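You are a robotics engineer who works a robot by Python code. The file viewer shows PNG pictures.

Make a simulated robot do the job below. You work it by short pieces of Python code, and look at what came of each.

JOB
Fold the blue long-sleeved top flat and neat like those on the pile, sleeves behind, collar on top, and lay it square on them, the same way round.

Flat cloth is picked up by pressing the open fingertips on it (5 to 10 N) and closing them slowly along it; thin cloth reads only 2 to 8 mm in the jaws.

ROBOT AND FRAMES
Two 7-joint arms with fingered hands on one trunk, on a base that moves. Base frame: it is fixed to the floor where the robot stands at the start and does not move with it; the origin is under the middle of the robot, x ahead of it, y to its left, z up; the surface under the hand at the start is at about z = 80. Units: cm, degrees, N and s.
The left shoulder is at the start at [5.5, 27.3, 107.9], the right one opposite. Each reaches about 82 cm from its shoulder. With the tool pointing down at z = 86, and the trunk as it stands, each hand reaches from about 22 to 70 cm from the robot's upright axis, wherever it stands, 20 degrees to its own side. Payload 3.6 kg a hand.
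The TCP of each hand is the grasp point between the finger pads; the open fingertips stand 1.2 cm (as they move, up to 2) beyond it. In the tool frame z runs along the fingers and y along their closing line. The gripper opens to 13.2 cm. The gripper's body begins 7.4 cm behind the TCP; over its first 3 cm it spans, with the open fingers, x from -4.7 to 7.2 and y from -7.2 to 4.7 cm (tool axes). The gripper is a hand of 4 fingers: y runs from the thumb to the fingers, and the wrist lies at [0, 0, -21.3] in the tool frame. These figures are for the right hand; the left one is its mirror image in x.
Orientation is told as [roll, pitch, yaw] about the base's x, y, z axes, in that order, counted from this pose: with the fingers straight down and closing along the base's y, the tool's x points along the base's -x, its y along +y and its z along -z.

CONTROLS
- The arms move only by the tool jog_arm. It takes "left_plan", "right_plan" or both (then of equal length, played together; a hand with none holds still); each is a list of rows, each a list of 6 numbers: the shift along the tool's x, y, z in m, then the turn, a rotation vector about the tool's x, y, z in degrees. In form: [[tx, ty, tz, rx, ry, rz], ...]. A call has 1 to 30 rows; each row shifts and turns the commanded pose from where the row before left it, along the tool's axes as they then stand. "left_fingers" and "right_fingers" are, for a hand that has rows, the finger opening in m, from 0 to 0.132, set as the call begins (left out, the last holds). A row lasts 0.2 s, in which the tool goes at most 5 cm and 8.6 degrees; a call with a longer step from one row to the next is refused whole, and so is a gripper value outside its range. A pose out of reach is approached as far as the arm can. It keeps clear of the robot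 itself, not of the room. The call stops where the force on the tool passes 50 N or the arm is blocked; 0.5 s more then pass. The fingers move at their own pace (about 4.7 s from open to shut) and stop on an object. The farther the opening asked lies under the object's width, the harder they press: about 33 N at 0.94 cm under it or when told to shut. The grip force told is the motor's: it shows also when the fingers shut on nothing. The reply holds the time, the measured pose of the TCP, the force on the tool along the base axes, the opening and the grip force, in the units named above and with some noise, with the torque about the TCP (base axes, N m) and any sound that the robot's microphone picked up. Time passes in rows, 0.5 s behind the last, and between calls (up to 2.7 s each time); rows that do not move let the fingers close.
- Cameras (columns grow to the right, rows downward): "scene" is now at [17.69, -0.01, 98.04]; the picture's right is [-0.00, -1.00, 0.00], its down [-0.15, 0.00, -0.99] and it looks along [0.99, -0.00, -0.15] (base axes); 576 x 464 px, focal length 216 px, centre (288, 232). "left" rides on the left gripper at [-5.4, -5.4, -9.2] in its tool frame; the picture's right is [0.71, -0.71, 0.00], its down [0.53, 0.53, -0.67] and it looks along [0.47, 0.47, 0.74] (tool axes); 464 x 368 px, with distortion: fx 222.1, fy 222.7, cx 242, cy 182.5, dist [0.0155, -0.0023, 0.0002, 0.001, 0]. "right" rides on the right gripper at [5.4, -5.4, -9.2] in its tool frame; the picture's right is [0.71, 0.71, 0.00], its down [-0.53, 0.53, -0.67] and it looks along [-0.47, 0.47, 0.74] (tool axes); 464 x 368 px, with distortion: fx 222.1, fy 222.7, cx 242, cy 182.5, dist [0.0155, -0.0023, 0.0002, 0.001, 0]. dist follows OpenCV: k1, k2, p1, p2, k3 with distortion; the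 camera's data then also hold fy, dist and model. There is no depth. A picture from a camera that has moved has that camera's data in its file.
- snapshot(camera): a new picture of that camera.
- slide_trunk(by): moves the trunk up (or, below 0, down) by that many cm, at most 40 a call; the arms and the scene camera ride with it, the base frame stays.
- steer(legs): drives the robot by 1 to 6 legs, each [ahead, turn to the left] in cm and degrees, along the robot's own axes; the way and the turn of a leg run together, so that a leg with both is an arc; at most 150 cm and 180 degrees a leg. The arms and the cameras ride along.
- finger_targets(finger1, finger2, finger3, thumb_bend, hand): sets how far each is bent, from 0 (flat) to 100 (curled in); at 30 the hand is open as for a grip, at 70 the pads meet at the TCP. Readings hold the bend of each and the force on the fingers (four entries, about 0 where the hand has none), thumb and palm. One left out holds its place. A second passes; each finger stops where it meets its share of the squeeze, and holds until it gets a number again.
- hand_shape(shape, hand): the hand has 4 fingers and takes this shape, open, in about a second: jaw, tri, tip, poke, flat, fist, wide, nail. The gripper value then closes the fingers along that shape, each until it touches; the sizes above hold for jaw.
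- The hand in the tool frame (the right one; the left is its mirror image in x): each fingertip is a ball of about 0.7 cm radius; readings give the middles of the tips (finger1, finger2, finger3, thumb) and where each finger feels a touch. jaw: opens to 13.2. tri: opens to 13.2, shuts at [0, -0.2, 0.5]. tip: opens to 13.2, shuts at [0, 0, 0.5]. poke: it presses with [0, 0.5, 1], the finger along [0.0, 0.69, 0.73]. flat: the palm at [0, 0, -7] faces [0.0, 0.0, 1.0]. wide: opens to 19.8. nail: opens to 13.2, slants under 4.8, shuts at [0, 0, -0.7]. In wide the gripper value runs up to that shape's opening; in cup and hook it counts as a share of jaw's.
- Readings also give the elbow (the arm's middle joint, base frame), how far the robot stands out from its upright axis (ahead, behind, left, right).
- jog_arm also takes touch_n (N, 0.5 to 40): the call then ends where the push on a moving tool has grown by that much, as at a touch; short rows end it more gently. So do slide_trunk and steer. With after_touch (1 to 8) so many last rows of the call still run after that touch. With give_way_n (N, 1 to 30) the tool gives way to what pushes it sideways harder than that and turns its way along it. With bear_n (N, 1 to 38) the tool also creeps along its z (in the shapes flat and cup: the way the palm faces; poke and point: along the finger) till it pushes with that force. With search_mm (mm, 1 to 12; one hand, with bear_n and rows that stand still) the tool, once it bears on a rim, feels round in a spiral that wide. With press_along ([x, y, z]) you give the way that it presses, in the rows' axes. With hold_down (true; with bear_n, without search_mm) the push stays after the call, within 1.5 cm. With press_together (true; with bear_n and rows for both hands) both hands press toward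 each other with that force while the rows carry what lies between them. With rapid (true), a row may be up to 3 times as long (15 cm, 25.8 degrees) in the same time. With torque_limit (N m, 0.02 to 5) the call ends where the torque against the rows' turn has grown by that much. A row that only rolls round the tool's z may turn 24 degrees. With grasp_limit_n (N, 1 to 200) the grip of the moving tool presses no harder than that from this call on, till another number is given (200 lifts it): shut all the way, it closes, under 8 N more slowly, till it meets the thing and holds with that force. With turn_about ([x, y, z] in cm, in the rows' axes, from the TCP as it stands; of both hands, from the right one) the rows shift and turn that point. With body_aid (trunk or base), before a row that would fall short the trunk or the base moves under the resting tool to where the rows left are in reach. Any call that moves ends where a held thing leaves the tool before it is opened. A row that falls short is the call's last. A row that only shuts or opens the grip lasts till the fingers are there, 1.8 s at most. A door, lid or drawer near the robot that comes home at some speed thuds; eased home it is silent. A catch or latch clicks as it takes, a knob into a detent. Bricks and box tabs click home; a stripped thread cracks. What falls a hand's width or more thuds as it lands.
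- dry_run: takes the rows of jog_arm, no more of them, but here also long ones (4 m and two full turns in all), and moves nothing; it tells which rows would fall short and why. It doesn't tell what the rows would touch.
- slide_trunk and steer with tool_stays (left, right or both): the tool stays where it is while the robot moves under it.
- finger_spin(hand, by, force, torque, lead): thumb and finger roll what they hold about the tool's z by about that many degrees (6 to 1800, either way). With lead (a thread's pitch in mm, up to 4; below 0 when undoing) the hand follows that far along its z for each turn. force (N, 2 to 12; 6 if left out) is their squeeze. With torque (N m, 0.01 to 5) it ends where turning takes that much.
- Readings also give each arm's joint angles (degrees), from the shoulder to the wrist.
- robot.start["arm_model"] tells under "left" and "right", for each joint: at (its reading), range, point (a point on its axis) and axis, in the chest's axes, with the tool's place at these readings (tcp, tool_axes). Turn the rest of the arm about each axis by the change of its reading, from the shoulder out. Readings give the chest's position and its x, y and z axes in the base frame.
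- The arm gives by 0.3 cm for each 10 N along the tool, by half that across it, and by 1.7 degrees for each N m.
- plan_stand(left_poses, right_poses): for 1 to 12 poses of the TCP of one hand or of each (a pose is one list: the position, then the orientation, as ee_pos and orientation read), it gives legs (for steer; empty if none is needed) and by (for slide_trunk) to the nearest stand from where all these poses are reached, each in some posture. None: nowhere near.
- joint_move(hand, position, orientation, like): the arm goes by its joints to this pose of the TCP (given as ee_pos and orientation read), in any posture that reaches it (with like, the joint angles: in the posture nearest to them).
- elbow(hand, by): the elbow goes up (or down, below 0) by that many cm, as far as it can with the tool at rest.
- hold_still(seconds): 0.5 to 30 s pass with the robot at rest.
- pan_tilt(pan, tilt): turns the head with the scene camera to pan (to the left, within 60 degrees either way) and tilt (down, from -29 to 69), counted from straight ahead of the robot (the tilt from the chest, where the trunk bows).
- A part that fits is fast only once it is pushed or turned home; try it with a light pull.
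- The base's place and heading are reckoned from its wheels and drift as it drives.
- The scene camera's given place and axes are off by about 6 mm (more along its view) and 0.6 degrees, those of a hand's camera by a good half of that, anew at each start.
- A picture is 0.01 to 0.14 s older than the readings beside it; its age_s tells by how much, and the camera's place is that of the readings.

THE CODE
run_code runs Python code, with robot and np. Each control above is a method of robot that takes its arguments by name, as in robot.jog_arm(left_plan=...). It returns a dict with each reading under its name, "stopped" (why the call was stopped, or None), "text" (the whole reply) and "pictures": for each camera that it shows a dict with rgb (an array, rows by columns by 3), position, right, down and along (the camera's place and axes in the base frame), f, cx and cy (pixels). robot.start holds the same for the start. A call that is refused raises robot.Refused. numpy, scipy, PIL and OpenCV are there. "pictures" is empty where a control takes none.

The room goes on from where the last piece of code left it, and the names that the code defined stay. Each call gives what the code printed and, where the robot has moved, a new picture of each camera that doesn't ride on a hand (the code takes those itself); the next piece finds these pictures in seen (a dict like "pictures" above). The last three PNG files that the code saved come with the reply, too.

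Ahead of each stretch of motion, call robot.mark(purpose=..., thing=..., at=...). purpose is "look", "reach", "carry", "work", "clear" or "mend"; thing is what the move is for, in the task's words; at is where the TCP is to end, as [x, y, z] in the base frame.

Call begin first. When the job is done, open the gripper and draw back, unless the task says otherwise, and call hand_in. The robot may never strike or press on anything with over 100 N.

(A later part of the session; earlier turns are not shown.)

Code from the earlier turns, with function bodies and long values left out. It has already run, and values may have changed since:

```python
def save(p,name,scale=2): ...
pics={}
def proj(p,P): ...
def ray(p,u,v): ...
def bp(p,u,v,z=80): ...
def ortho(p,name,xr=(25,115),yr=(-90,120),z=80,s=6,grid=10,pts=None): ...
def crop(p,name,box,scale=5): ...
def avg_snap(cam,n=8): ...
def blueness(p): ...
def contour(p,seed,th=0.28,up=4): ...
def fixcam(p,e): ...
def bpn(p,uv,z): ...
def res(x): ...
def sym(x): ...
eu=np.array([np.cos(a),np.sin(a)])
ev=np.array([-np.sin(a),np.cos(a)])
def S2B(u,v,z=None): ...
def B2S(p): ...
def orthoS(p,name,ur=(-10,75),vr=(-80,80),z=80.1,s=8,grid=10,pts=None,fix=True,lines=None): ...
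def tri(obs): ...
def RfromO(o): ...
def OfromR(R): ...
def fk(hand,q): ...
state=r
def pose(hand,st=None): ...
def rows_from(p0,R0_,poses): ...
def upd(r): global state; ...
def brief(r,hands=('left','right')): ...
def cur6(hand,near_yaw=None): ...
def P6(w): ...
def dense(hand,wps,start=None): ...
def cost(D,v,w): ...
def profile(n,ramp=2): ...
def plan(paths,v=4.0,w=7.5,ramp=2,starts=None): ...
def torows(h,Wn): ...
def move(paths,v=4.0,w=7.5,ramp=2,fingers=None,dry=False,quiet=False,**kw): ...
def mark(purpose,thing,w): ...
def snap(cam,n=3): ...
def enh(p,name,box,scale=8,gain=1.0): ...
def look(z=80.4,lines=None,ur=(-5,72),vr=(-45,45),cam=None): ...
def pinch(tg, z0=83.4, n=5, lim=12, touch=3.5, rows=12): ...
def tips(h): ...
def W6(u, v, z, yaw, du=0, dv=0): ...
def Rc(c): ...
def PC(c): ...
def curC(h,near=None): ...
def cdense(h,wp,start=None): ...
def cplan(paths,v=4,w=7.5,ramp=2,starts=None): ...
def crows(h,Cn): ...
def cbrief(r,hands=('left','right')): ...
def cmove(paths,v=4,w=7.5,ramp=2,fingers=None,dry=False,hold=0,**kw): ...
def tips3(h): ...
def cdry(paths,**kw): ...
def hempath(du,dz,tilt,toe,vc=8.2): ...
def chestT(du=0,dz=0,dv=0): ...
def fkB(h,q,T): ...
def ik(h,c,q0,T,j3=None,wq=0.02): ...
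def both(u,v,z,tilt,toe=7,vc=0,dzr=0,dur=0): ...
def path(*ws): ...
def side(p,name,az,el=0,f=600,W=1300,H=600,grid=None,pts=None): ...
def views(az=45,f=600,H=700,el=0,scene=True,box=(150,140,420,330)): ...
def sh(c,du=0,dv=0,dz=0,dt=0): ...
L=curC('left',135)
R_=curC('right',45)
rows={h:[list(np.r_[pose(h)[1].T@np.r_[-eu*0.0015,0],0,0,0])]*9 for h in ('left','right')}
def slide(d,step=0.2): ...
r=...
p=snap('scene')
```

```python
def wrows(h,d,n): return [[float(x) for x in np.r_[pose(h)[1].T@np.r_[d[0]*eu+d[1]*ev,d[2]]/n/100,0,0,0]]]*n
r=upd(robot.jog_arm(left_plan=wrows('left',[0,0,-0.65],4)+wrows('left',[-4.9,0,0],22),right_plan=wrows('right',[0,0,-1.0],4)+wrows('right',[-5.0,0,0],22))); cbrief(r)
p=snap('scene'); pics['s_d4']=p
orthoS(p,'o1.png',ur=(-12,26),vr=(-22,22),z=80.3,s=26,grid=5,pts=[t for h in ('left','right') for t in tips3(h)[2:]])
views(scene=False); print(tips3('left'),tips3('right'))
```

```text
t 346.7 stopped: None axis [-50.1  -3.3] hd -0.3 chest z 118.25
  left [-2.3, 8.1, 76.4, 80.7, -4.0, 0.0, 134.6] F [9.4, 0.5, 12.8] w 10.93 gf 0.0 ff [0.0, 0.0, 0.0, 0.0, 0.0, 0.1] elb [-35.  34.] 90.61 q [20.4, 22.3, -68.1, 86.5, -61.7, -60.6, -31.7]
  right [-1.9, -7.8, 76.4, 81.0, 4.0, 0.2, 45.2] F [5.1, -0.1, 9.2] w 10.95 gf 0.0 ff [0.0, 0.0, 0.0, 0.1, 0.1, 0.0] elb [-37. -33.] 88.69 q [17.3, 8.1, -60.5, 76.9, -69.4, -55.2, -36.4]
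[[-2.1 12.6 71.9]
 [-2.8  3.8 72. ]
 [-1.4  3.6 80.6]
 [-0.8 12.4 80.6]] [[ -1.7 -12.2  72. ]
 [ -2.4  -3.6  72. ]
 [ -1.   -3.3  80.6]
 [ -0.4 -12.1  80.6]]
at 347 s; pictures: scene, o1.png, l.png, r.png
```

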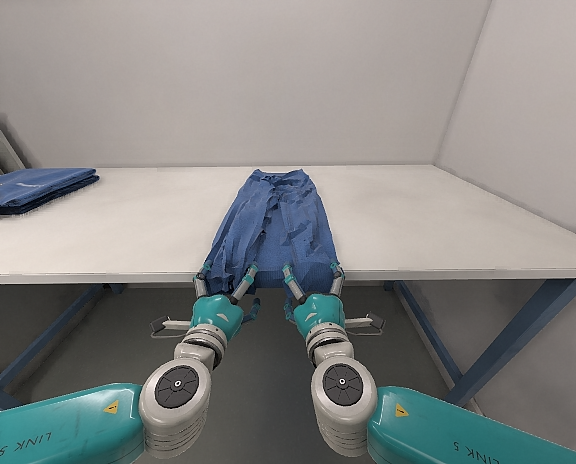

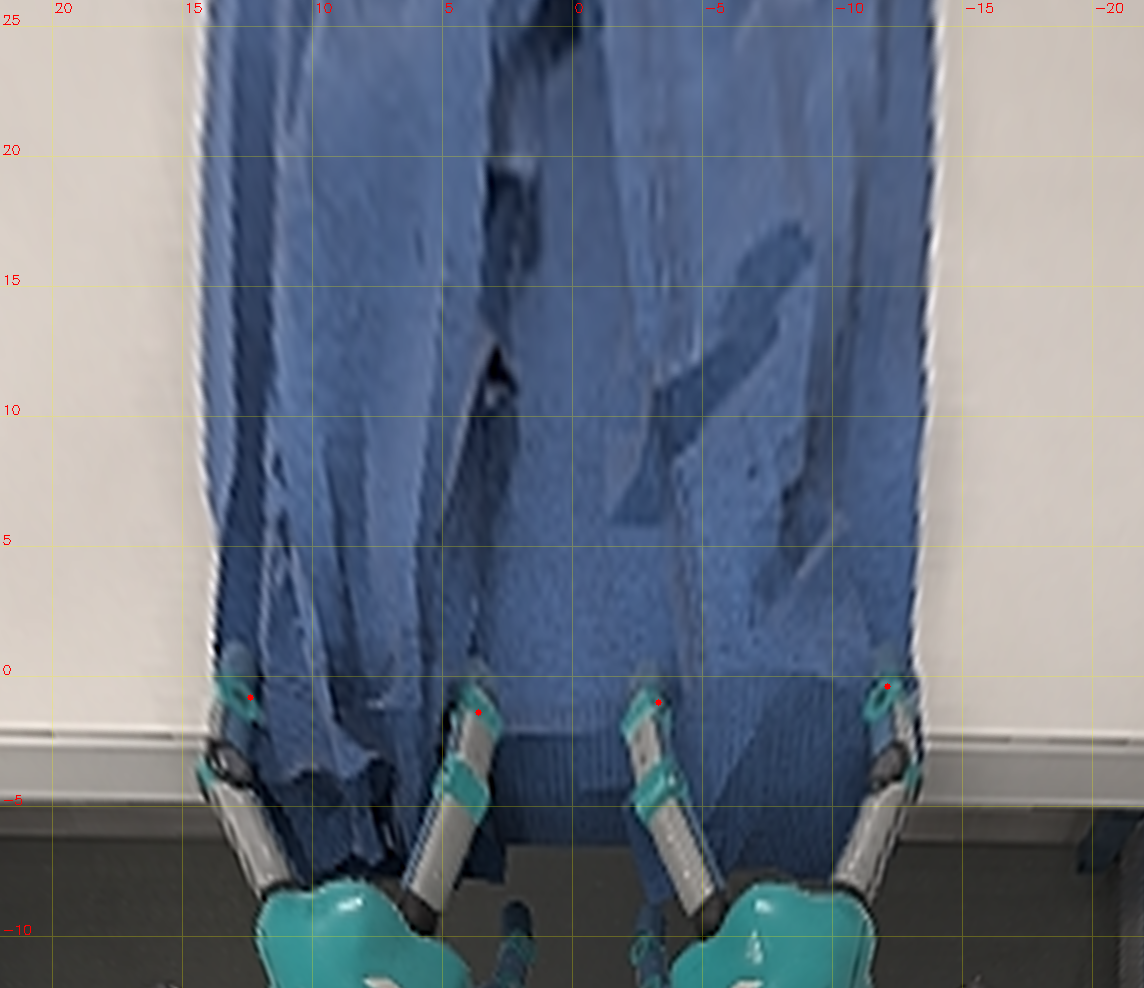

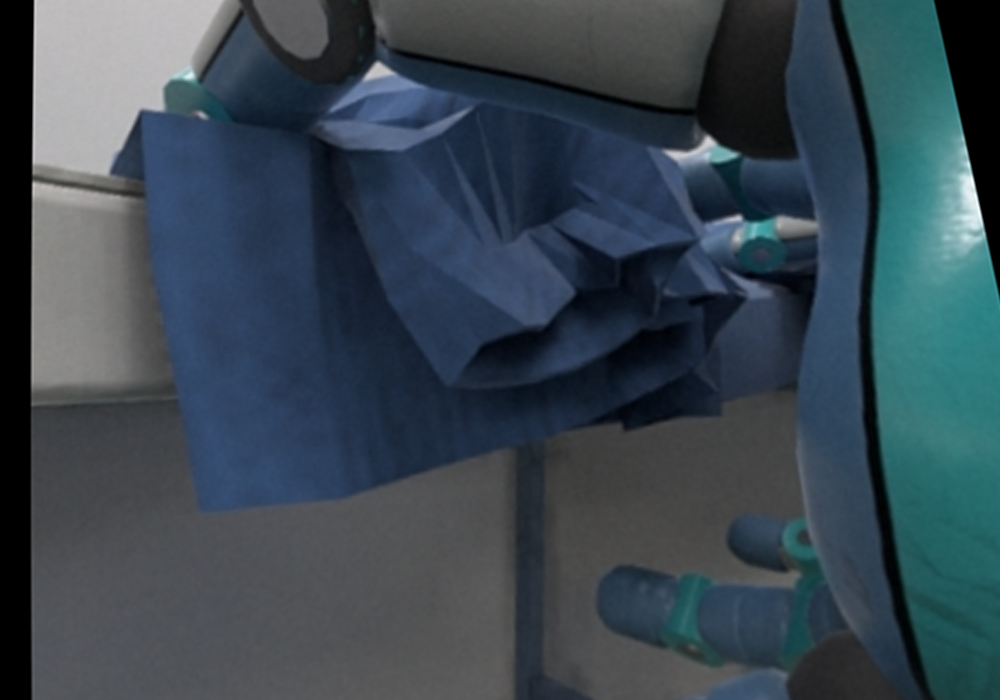

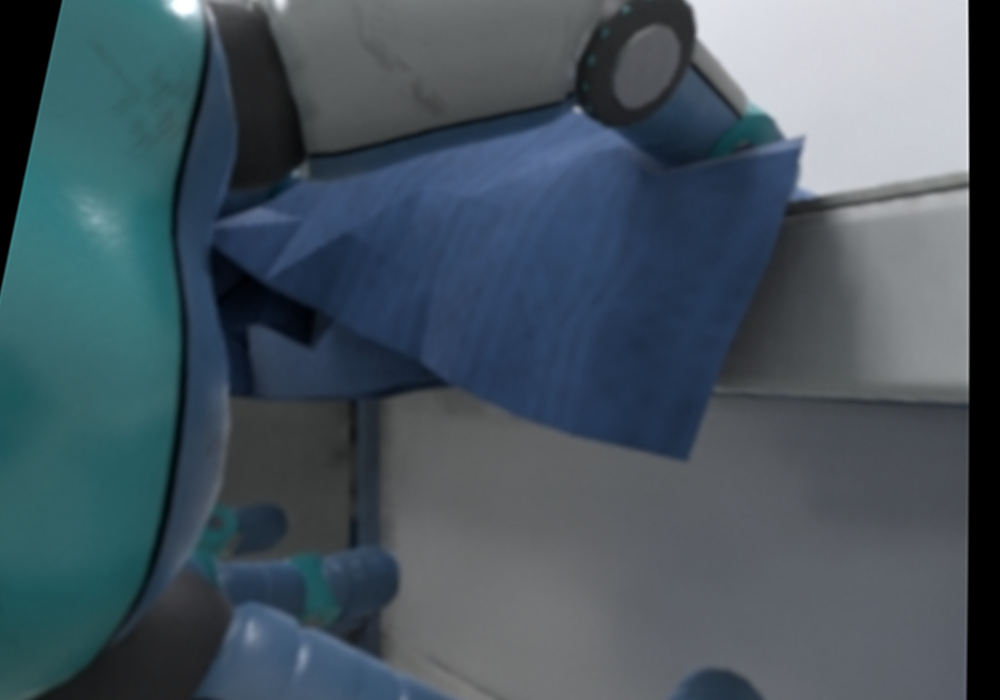

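```python
r=upd(robot.jog_arm(left_plan=wrows('left',[-1.4,0,0],6)+wrows('left',[0,0,1.6],2),right_plan=wrows('right',[-1.1,0,0],6)+wrows('right',[0,0,1.6],2))); cbrief(r)
mark('reach','hem and cuffs of the blue top',[-4,0,80.8])
r=cmove(path(both(-1.8,8.1,78.3,88,toe=2.5,dzr=0.2,dur=0.7),both(-1.4,8.1,80.3,90,toe=2,dzr=0.2,dur=0.7),both(-4.2,8.1,80.5,90,toe=2,dzr=0.2,dur=0.7)),v=1.0,w=4,ramp=1)
views(); print(tips3('left'),tips3('right'))
```

```text
t 349.3 stopped: None axis [-50.1  -3.3] hd -0.3 chest z 118.23
  left [-4.2, 8.2, 77.4, 80.3, -4.0, 0.1, 134.6] F [2.1, 0.4, 0.6] w 10.7 gf 0.1 ff [0.1, 0.0, 0.0, 0.0, 0.1, 0.0] elb [-37.  35.] 90.4 q [18.3, 23.8, -68.3, 92.1, -61.0, -62.6, -35.1]
  right [-3.3, -8.0, 77.4, 80.7, 4.0, 0.1, 45.4] F [-0.1, -0.9, -1.1] w 10.78 gf 0.1 ff [0.0, 0.0, 0.0, 0.0, 0.0, 0.1] elb [-38. -34.] 88.52 q [15.9, 9.9, -61.6, 82.4, -67.4, -57.4, -40.0]
t 351.7 stopped: None axis [-50.1  -3.3] hd -0.3 chest z 118.31
  left [-4.3, 8.0, 80.5, 90.0, -2.0, -0.2, 135.1] F [2.3, 0.4, 0.9] w 11.0 gf 0.1 ff [0.1, 0.1, 0.0, 0.0, 0.0, 0.0] elb [-37.  34.] 90.3 q [18.6, 22.6, -69.5, 90.6, -71.6, -67.3, -29.5]
  right [-3.5, -8.1, 80.7, 89.9, 2.0, 0.1, 45.1] F [-0.6, -0.2, -1.4] w 10.95 gf 0.1 ff [0.0, 0.1, 0.1, 0.0, 0.0, 0.0] elb [-38. -34.] 88.62 q [16.1, 9.3, -62.9, 81.6, -77.9, -61.9, -33.8]
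[[-3.4 12.5 76.1]
 [-3.9  3.6 76.2]
 [-3.9  3.7 84.9]
 [-3.4 12.3 84.8]] [[ -2.8 -12.5  76.4]
 [ -3.1  -3.8  76.4]
 [ -3.1  -3.7  85. ]
 [ -2.8 -12.5  85. ]]
at 352 s; pictures: scene, l.png, r.png, s.png
```

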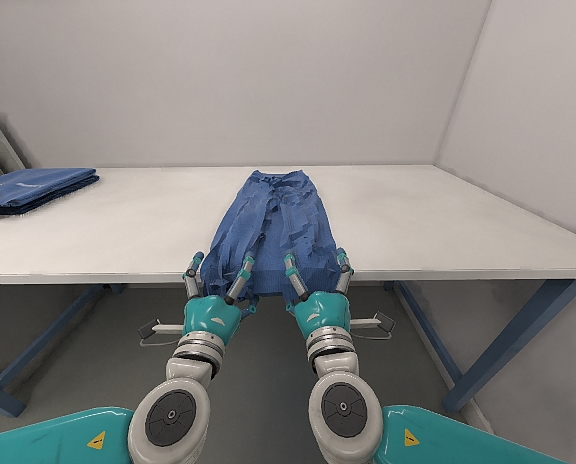

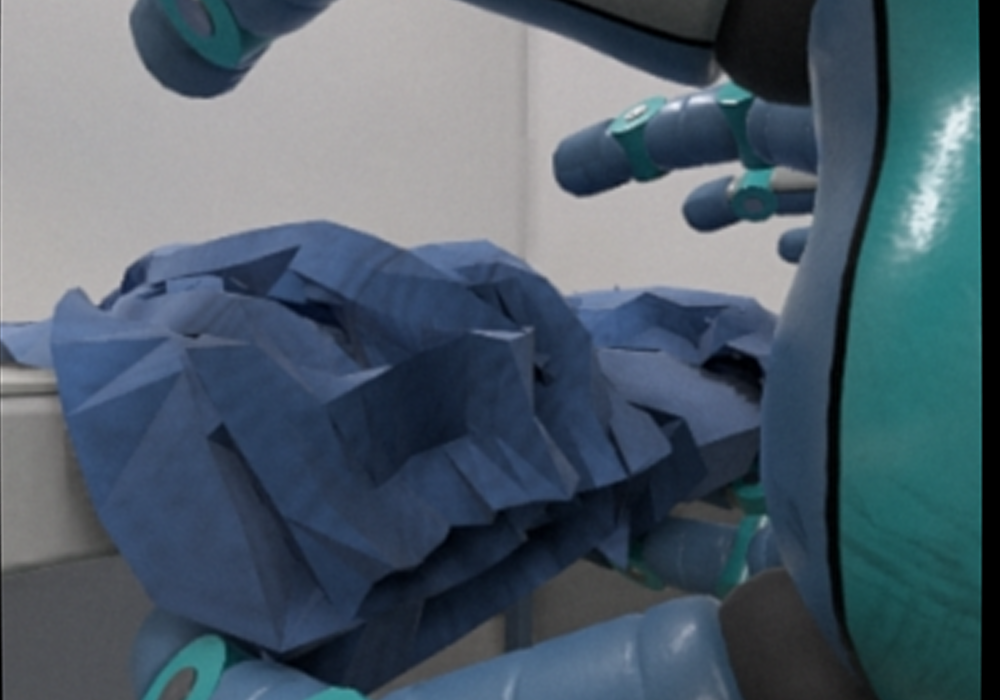

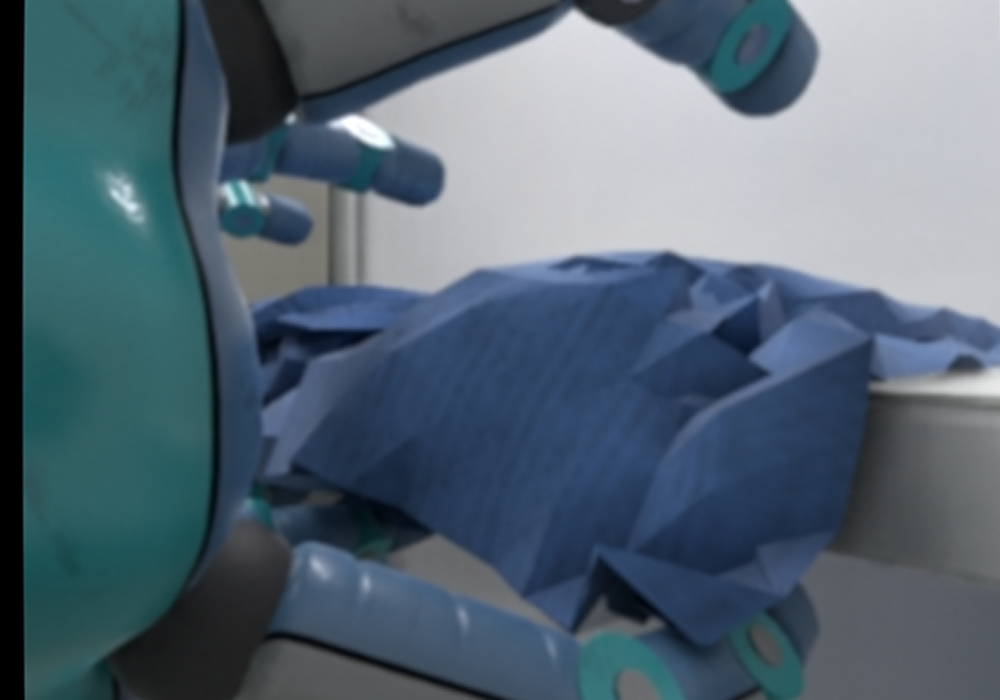

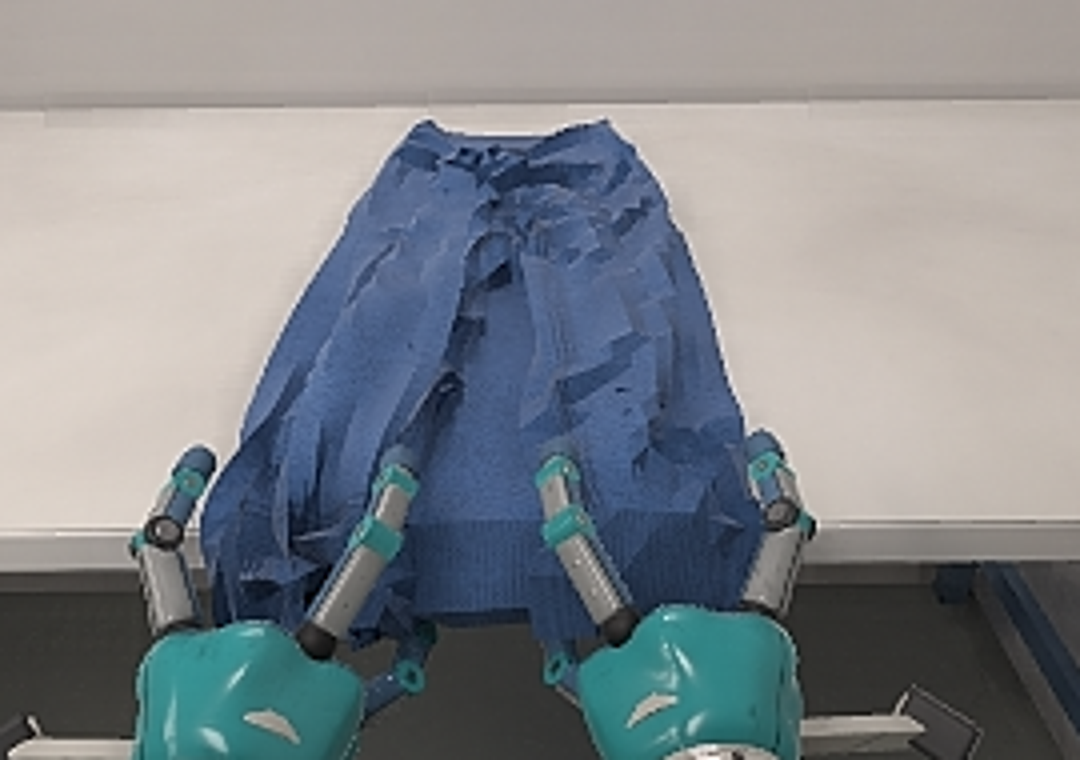

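```python
Z=[[0,0,0,0,0,0]]
r=upd(robot.jog_arm(left_plan=Z*9,right_plan=Z*9,left_fingers=0.048,right_fingers=0.048,grasp_limit_n=15)); cbrief(r)
views(); print(tips3('left'),tips3('right'))
```

```text
t 355.4 stopped: None axis [-50.1  -3.3] hd -0.3 chest z 118.31
  left [-4.2, 8.0, 80.5, 90.0, -2.0, -0.2, 135.2] F [2.3, 0.5, 0.8] w 4.9 gf 0.1 ff [0.0, 0.0, 0.1, 0.0, 0.0, 0.0] elb [-37.  34.] 90.3 q [18.6, 22.6, -69.5, 90.6, -71.6, -67.3, -29.4]
  right [-3.5, -8.1, 80.7, 89.9, 2.0, 0.1, 45.1] F [-0.6, -0.2, -1.4] w 4.75 gf 0.1 ff [0.1, 0.0, 0.0, 0.1, 0.1, 0.0] elb [-38. -33.] 88.58 q [16.2, 9.2, -62.9, 81.5, -77.9, -61.9, -33.7]
[[-3.6 10.1 78.3]
 [-3.8  5.9 78.3]
 [-3.8  5.8 82.7]
 [-3.6 10.2 82.6]] [[ -2.9 -10.2  78.5]
 [ -3.   -6.   78.5]
 [ -3.1  -5.9  82.8]
 [ -2.9 -10.1  82.7]]
at 355 s; pictures: scene, l.png, r.png, s.png
```

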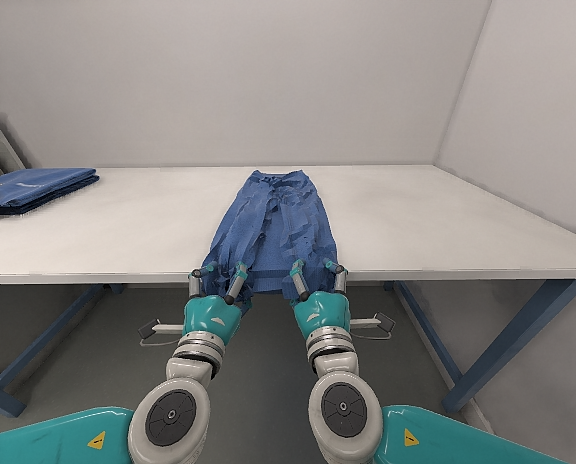

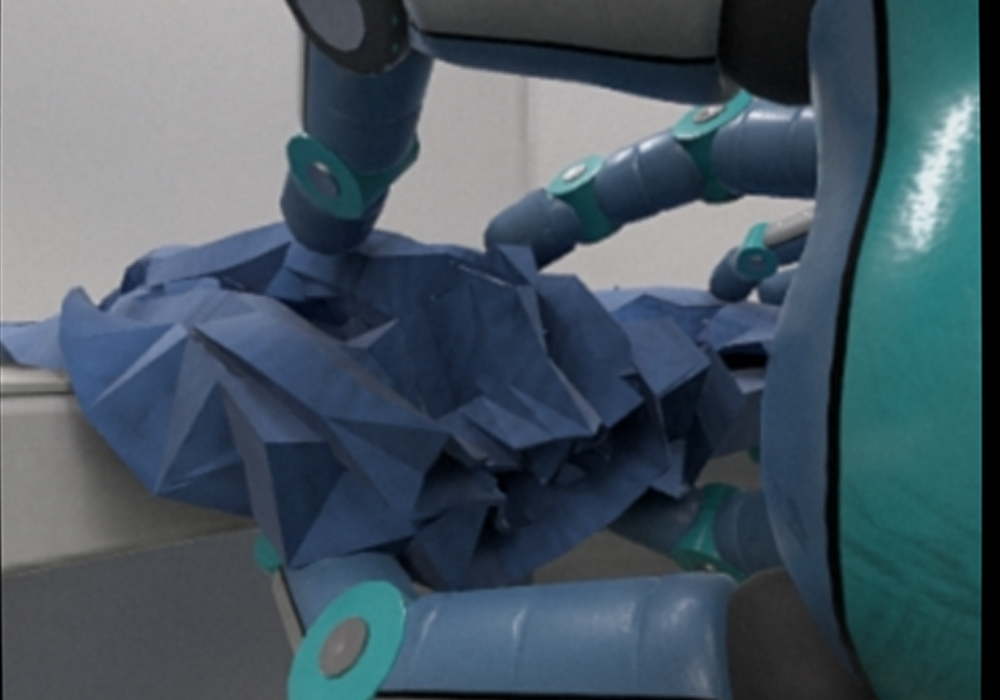

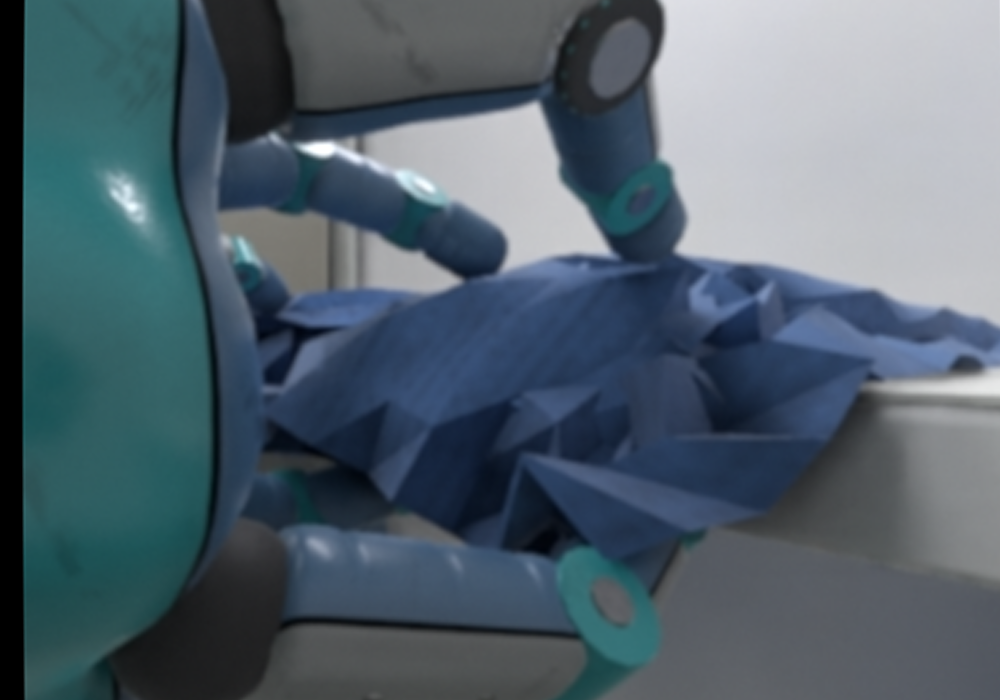

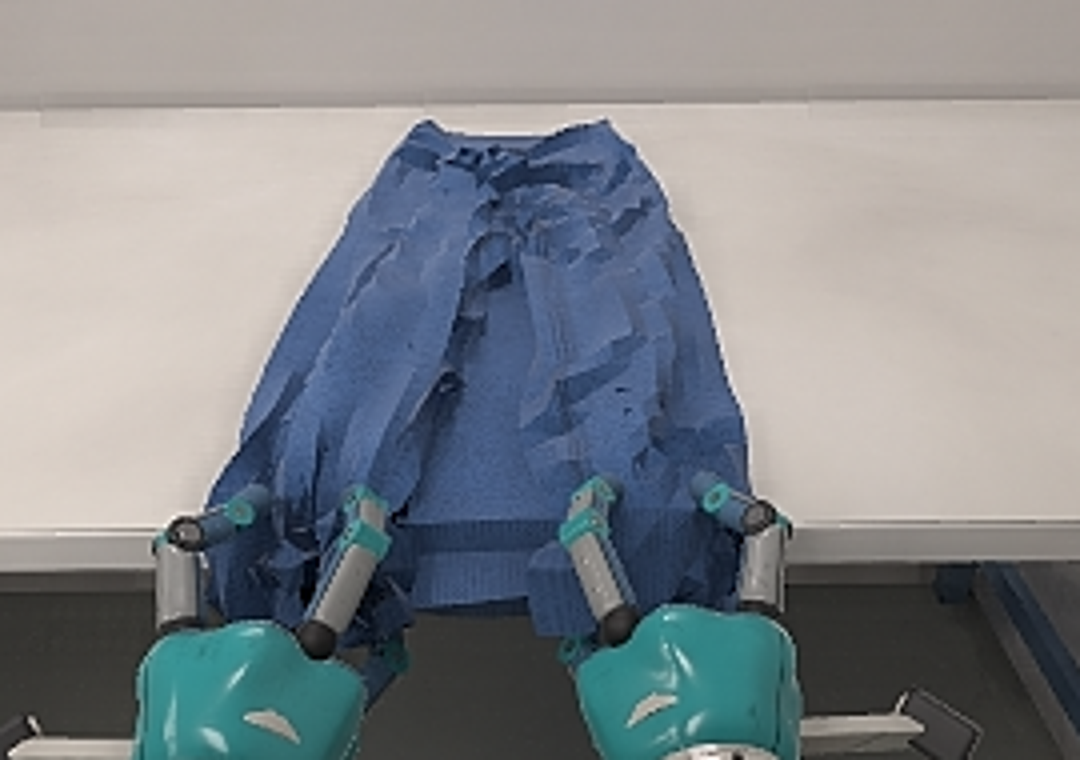

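```python
r=upd(robot.jog_arm(left_plan=Z*10,right_plan=Z*10,left_fingers=0.0,right_fingers=0.0,grasp_limit_n=15)); cbrief(r)
print(state['left_fingertips'],state['right_fingertips'])
mark('work','fold the hem of the blue top up to the shoulders',[-24,0,100])
r=cmove(path(both(-5.2,8.3,86.5,80,toe=3,dzr=0.2,dur=0.7)),v=1.5,w=4,ramp=2)
views(el=-8);
```

```text
t 359.6 stopped: None axis [-50.1  -3.3] hd -0.3 chest z 118.31
  left [-4.2, 8.0, 80.5, 90.0, -2.0, -0.2, 135.2] F [2.5, -0.5, 1.1] w 0.28 gf 15.2 ff [0.0, 0.1, 0.1, 0.0, 0.0, 0.0] elb [-36.  34.] 90.29 q [18.6, 22.5, -69.5, 90.6, -71.6, -67.3, -29.4]
  right [-3.5, -8.1, 80.7, 89.9, 2.0, 0.2, 45.1] F [-0.7, 0.9, -1.3] w 0.38 gf 14.9 ff [0.1, 0.0, 0.1, 0.0, 0.0, 0.0] elb [-38. -33.] 88.58 q [16.2, 9.2, -62.9, 81.5, -77.9, -61.9, -33.7]
[[-0.92, 0.06, 0.79], [0.07, 1.15, 0.67], [0.95, 0.1, 0.65], [0.01, -1.08, 0.52]] [[1.09, 0.05, 0.76], [0.05, 1.14, 0.64], [-1.42, -0.02, 0.67], [-0.04, -0.94, 0.59]]
t 361.4 stopped: None axis [-50.1  -3.3] hd -0.3 chest z 118.3
  left [-5.1, 8.3, 86.4, 80.2, -3.0, 0.0, 135.1] F [2.8, -1.6, 0.1] w 0.28 gf 15.4 ff [0.1, 0.1, 0.0, 0.0, 0.1, 0.0] elb [-36.  37.] 91.3 q [18.4, 27.5, -64.2, 112.1, -51.4, -69.6, -51.9]
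  right [-4.5, -8.3, 86.7, 79.9, 3.0, 0.1, 44.9] F [0.4, 1.4, -1.5] w 0.38 gf 14.5 ff [0.0, 0.1, 0.0, 0.0, 0.1, 0.0] elb [-39. -35.] 88.39 q [13.8, 11.5, -57.7, 103.7, -56.7, -63.7, -61.3]
at 362 s; pictures: scene, l.png, r.png, s.png
```

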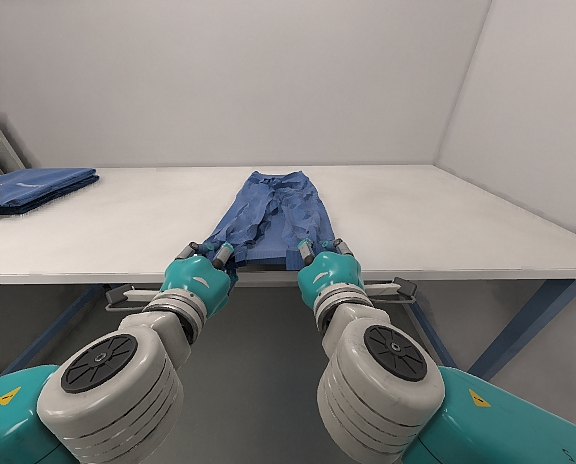

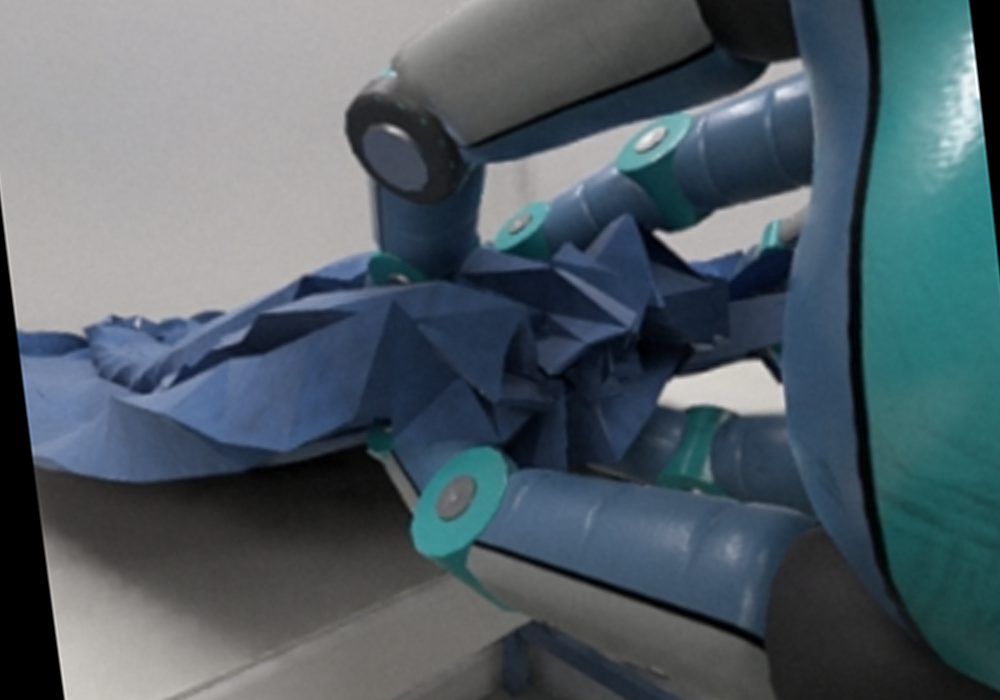

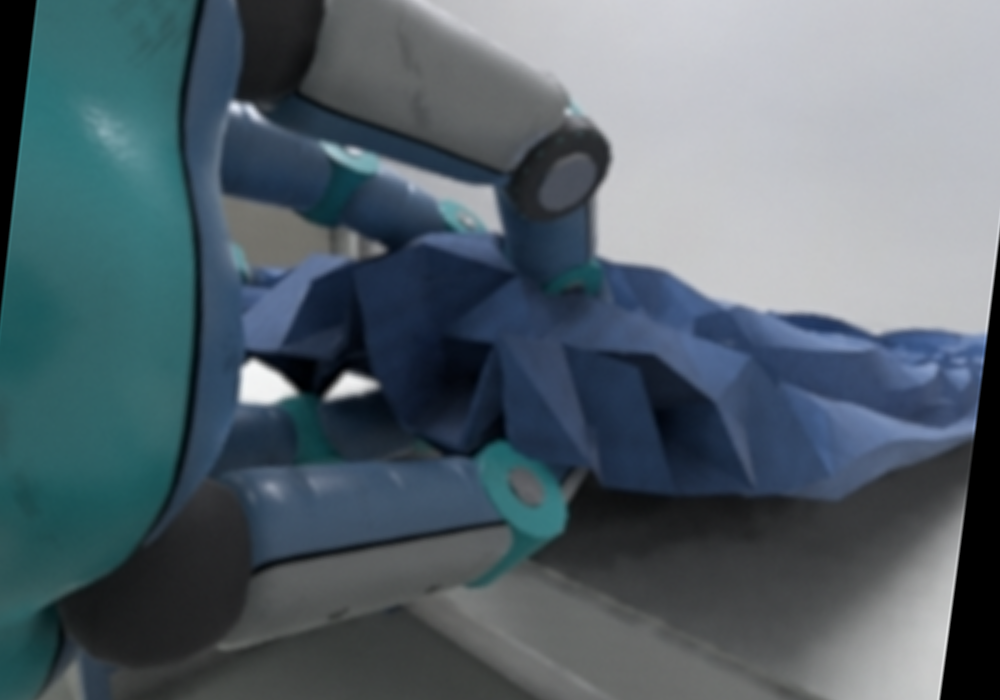

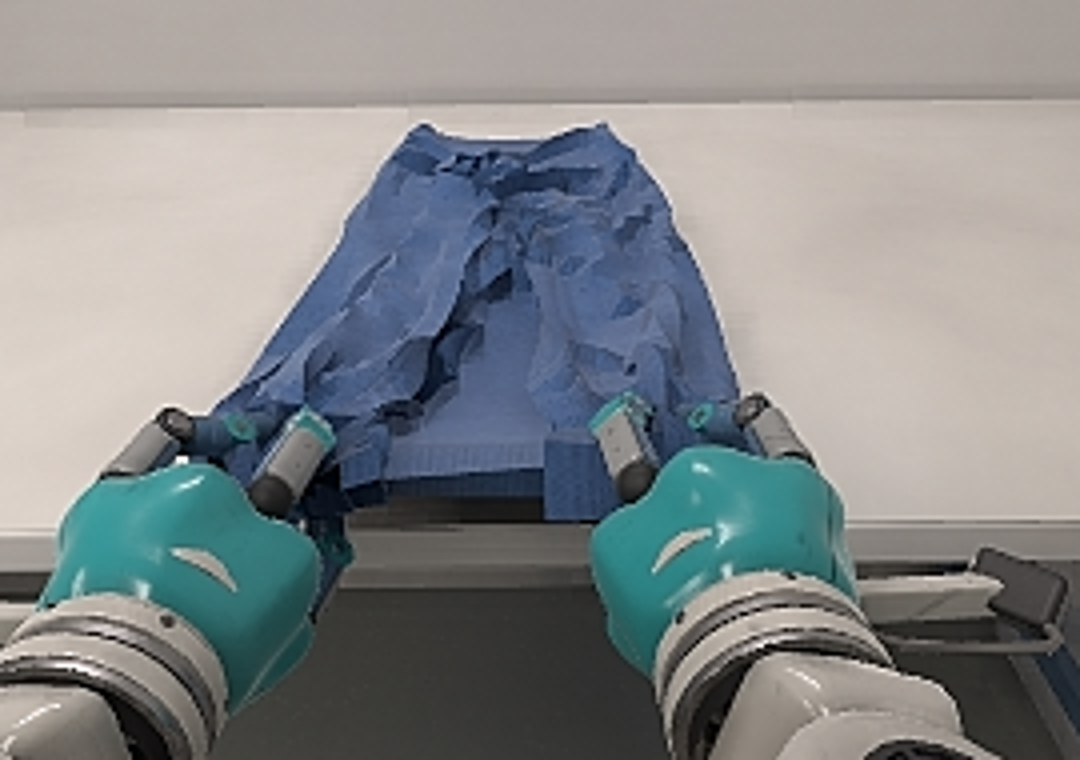

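```python
pth=path(both(-7.5,8.1,92,60,toe=4,dzr=0.2,dur=0.6),both(-10,8.0,98,36,toe=5,dzr=0.2,dur=0.6))
d=cmove(pth,v=2,w=5,dry=True)
if 'every row is in reach' in d['text']:
    r=cmove(pth,v=2,w=5)
    p=look(z=80.6,ur=(-5,72),vr=(-30,30)); save(snap('right'),'r.png')
```

```text
11 rows: every row is in reach
left fingertips at the last pose, as now bent (base frame): [[28.3, 6.3, 97.0], [28.1, 4.7, 97.0], [29.4, 4.8, 97.9], [29.4, 6.3, 98.0]]
right fingertips at the last pose, as now bent (base frame): [[30.0, -11.1, 97.2], [29.6, -9.6, 97.3], [31.1, -9.3, 98.2], [31.1, -10.9, 98.2]]
t 366.1 stopped: None axis [-50.1  -3.3] hd -0.3 chest z 118.28
  left [-10.0, 8.0, 98.0, 36.0, -5.0, 0.5, 135.1] F [1.2, -1.1, -1.0] w 0.28 gf 15.0 ff [0.0, 0.0, 0.1, 0.1, 0.1, 0.1] elb [-21.  35.] 102.61 q [50.3, 30.2, -50.1, 134.6, 30.3, -115.2, -59.9]
  right [-9.4, -8.0, 98.2, 36.2, 5.0, 0.2, 44.9] F [0.9, 0.7, -0.4] w 0.4 gf 15.0 ff [0.0, 0.1, 0.0, 0.0, 0.1, 0.0] elb [-15. -37.] 121.71 q [90.0, 33.4, -85.2, 126.1, 51.1, -89.1, -25.5]
at 367 s; pictures: scene, s.png, o1.png, r.png
```

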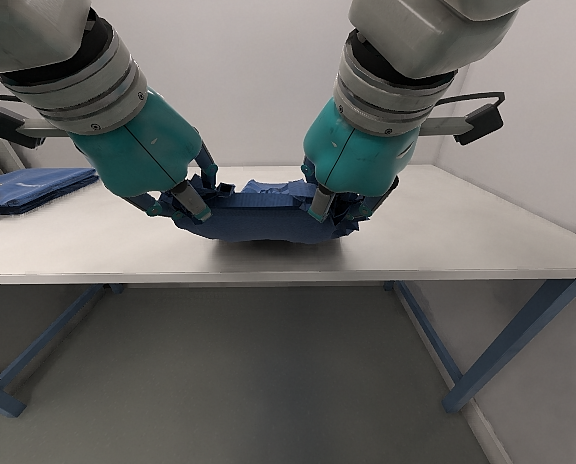

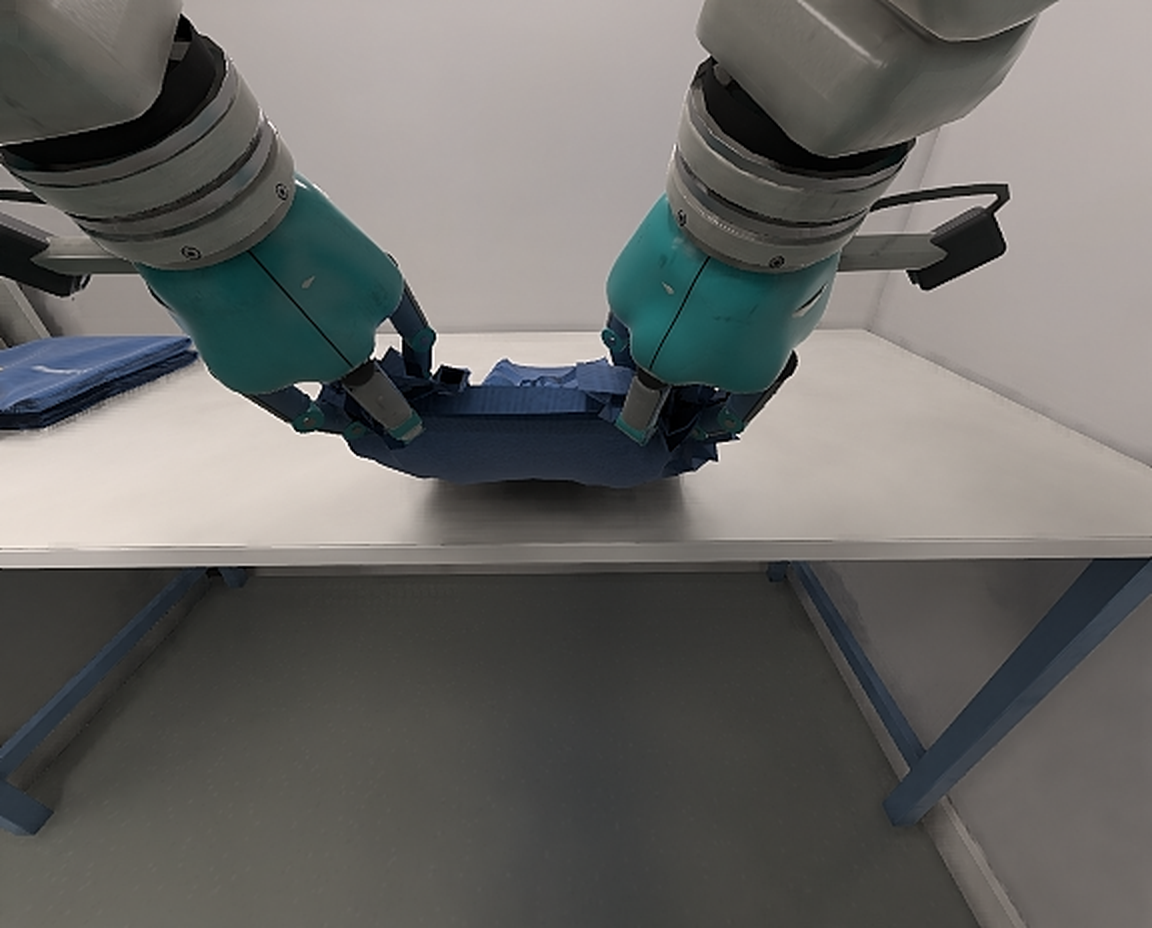

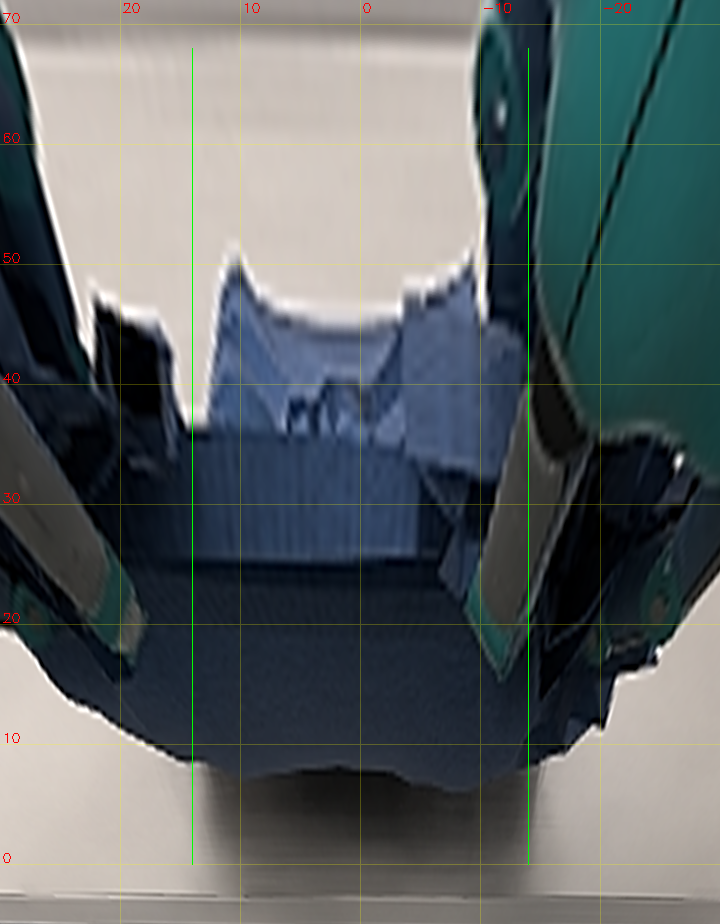

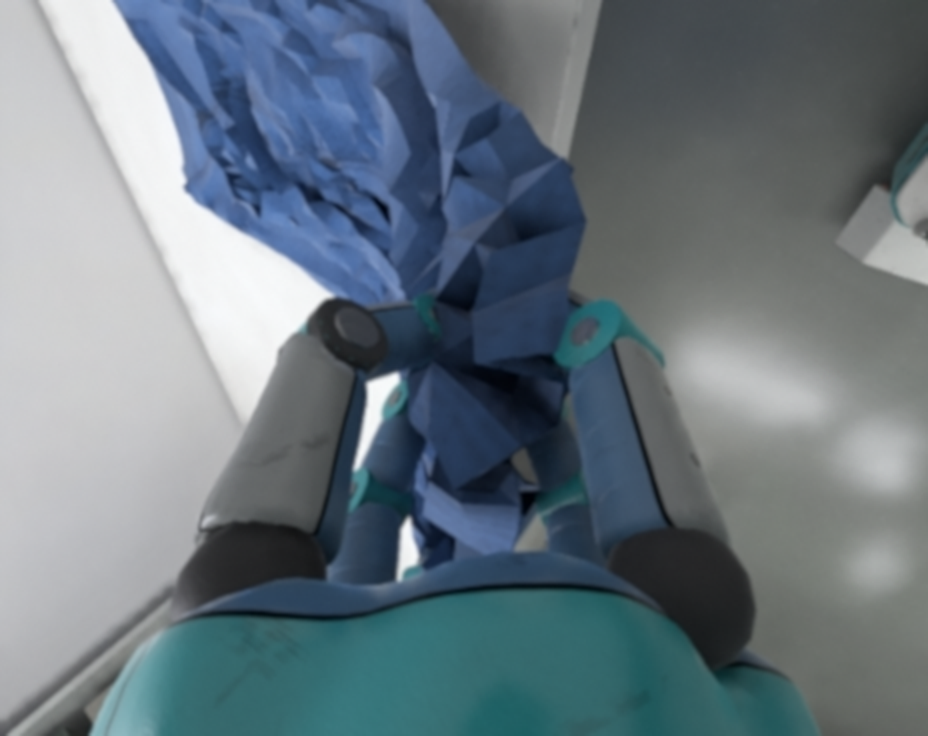

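```python
r=upd(robot.elbow(hand='left',by=17)); cbrief(r,('left',))
r=upd(robot.steer(legs=[[-20,0]])); cbrief(r)
p=look(z=80.6,ur=(-10,60),vr=(-30,30)); pr=snap('right'); pl=snap('left'); pics['dragA']=(p,pl,pr)
orthoS(pl,'l.png',ur=(-10,45),vr=(-25,25),z=80.6,s=14); orthoS(pr,'r.png',ur=(-10,45),vr=(-25,25),z=80.8,s=14)
```

```text
t 368.2 stopped: None axis [-50.1  -3.3] hd -0.3 chest z 118.56
  left [-10.0, 7.9, 98.0, 35.8, -5.0, 0.3, 135.0] F [1.2, -0.9, -0.9] w 0.28 gf 15.2 ff [0.0, 0.0, 0.0, 0.1, 0.0, 0.0] elb [-17.  37.] 118.92 q [80.2, 44.5, -80.1, 135.3, 46.7, -92.3, -31.6]
t 370.5 stopped: None axis [-70.  -3.] hd -0.5 chest z 118.56
  left [-29.7, 7.8, 98.0, 35.8, -5.0, 0.0, 134.6] F [1.0, -0.9, -0.9] w 0.28 gf 15.6 ff [0.0, 0.0, 0.0, 0.0, 0.1, 0.1] elb [-36.  37.] 118.97 q [80.1, 44.7, -79.9, 135.3, 46.8, -92.3, -31.8]
  right [-29.3, -8.2, 98.2, 36.2, 5.0, -0.1, 44.5] F [0.6, 0.6, -0.1] w 0.4 gf 15.1 ff [0.0, 0.0, 0.0, 0.0, 0.1, 0.0] elb [-35. -37.] 121.79 q [89.7, 33.3, -85.6, 125.9, 50.6, -88.9, -25.4]
at 371 s; pictures: scene, o1.png, l.png, r.png
```

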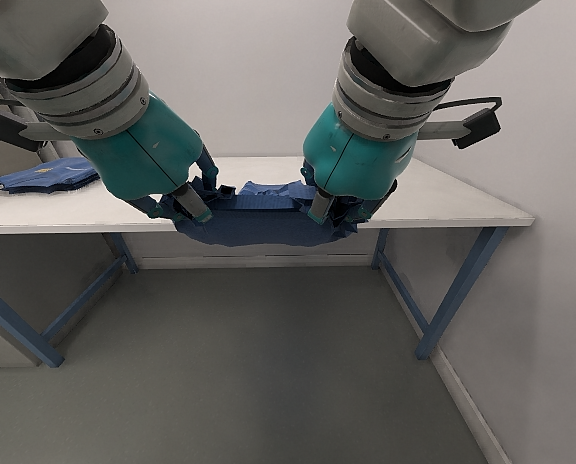

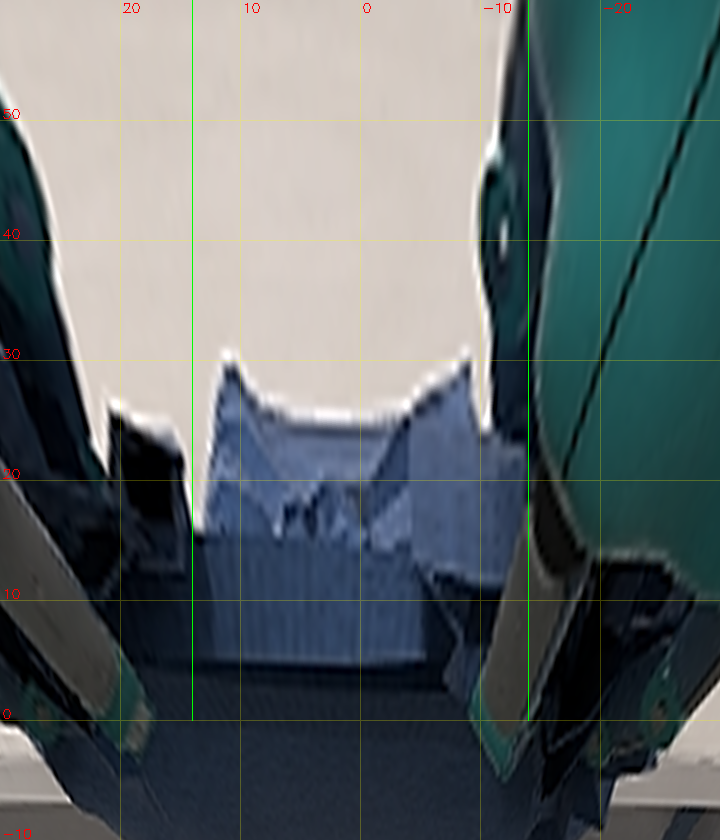

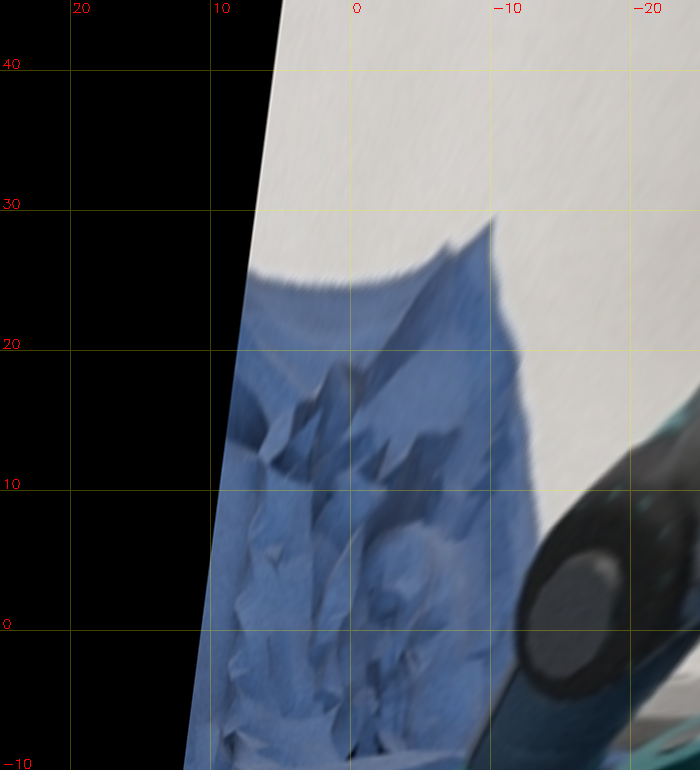

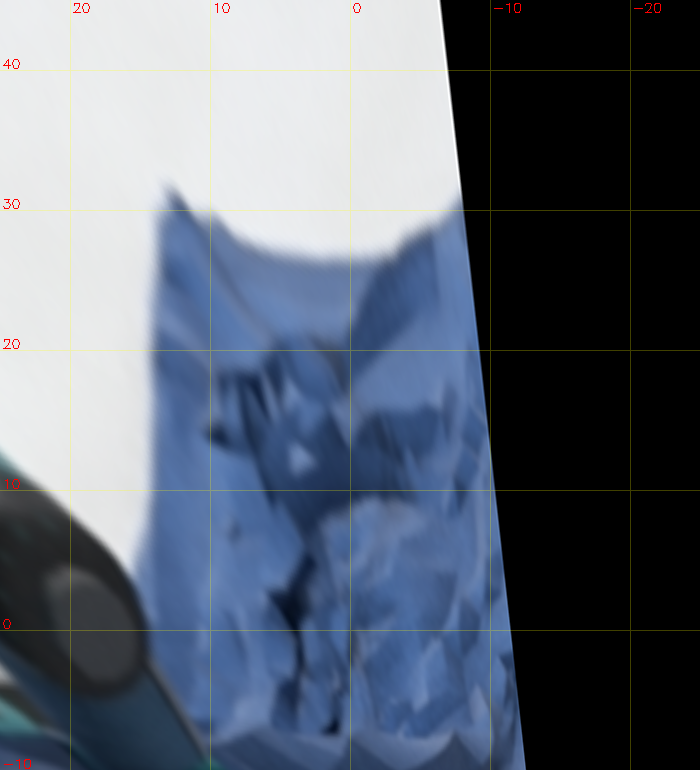

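```python
r=upd(robot.steer(legs=[[-2.8,0]])); cbrief(r,())
pl=snap('left'); orthoS(pl,'l.png',ur=(-10,45),vr=(-25,25),z=80.6,s=14)
mark('work','fold the hem of the blue top up to the shoulders',[19.5,0,87])
r=upd(robot.steer(legs=[[27,0.4]])); cbrief(r)
p=snap('scene'); save(p,'s.png'); save(snap('right'),'r.png')
```

```text
t 371.9 stopped: None axis [-72.9  -3.1] hd -0.5 chest z 118.57
t 374.9 stopped: None axis [-46.3  -3.4] hd 0.4 chest z 118.55
  left [-6.1, 8.0, 98.0, 35.8, -5.0, 0.5, 135.2] F [0.5, -0.9, -0.8] w 0.28 gf 15.0 ff [0.0, 0.0, 0.0, 0.0, 0.1, 0.0] elb [-13.  37.] 118.9 q [80.1, 44.6, -79.9, 135.3, 46.9, -92.3, -31.8]
  right [-5.4, -8.0, 98.2, 36.2, 5.0, 0.3, 45.2] F [0.3, 0.5, -0.5] w 0.4 gf 14.9 ff [0.0, 0.1, 0.0, 0.1, 0.0, 0.0] elb [-11. -37.] 121.79 q [89.7, 33.3, -85.5, 125.9, 50.7, -88.9, -25.4]
at 376 s; pictures: scene, l.png, s.png, r.png
```

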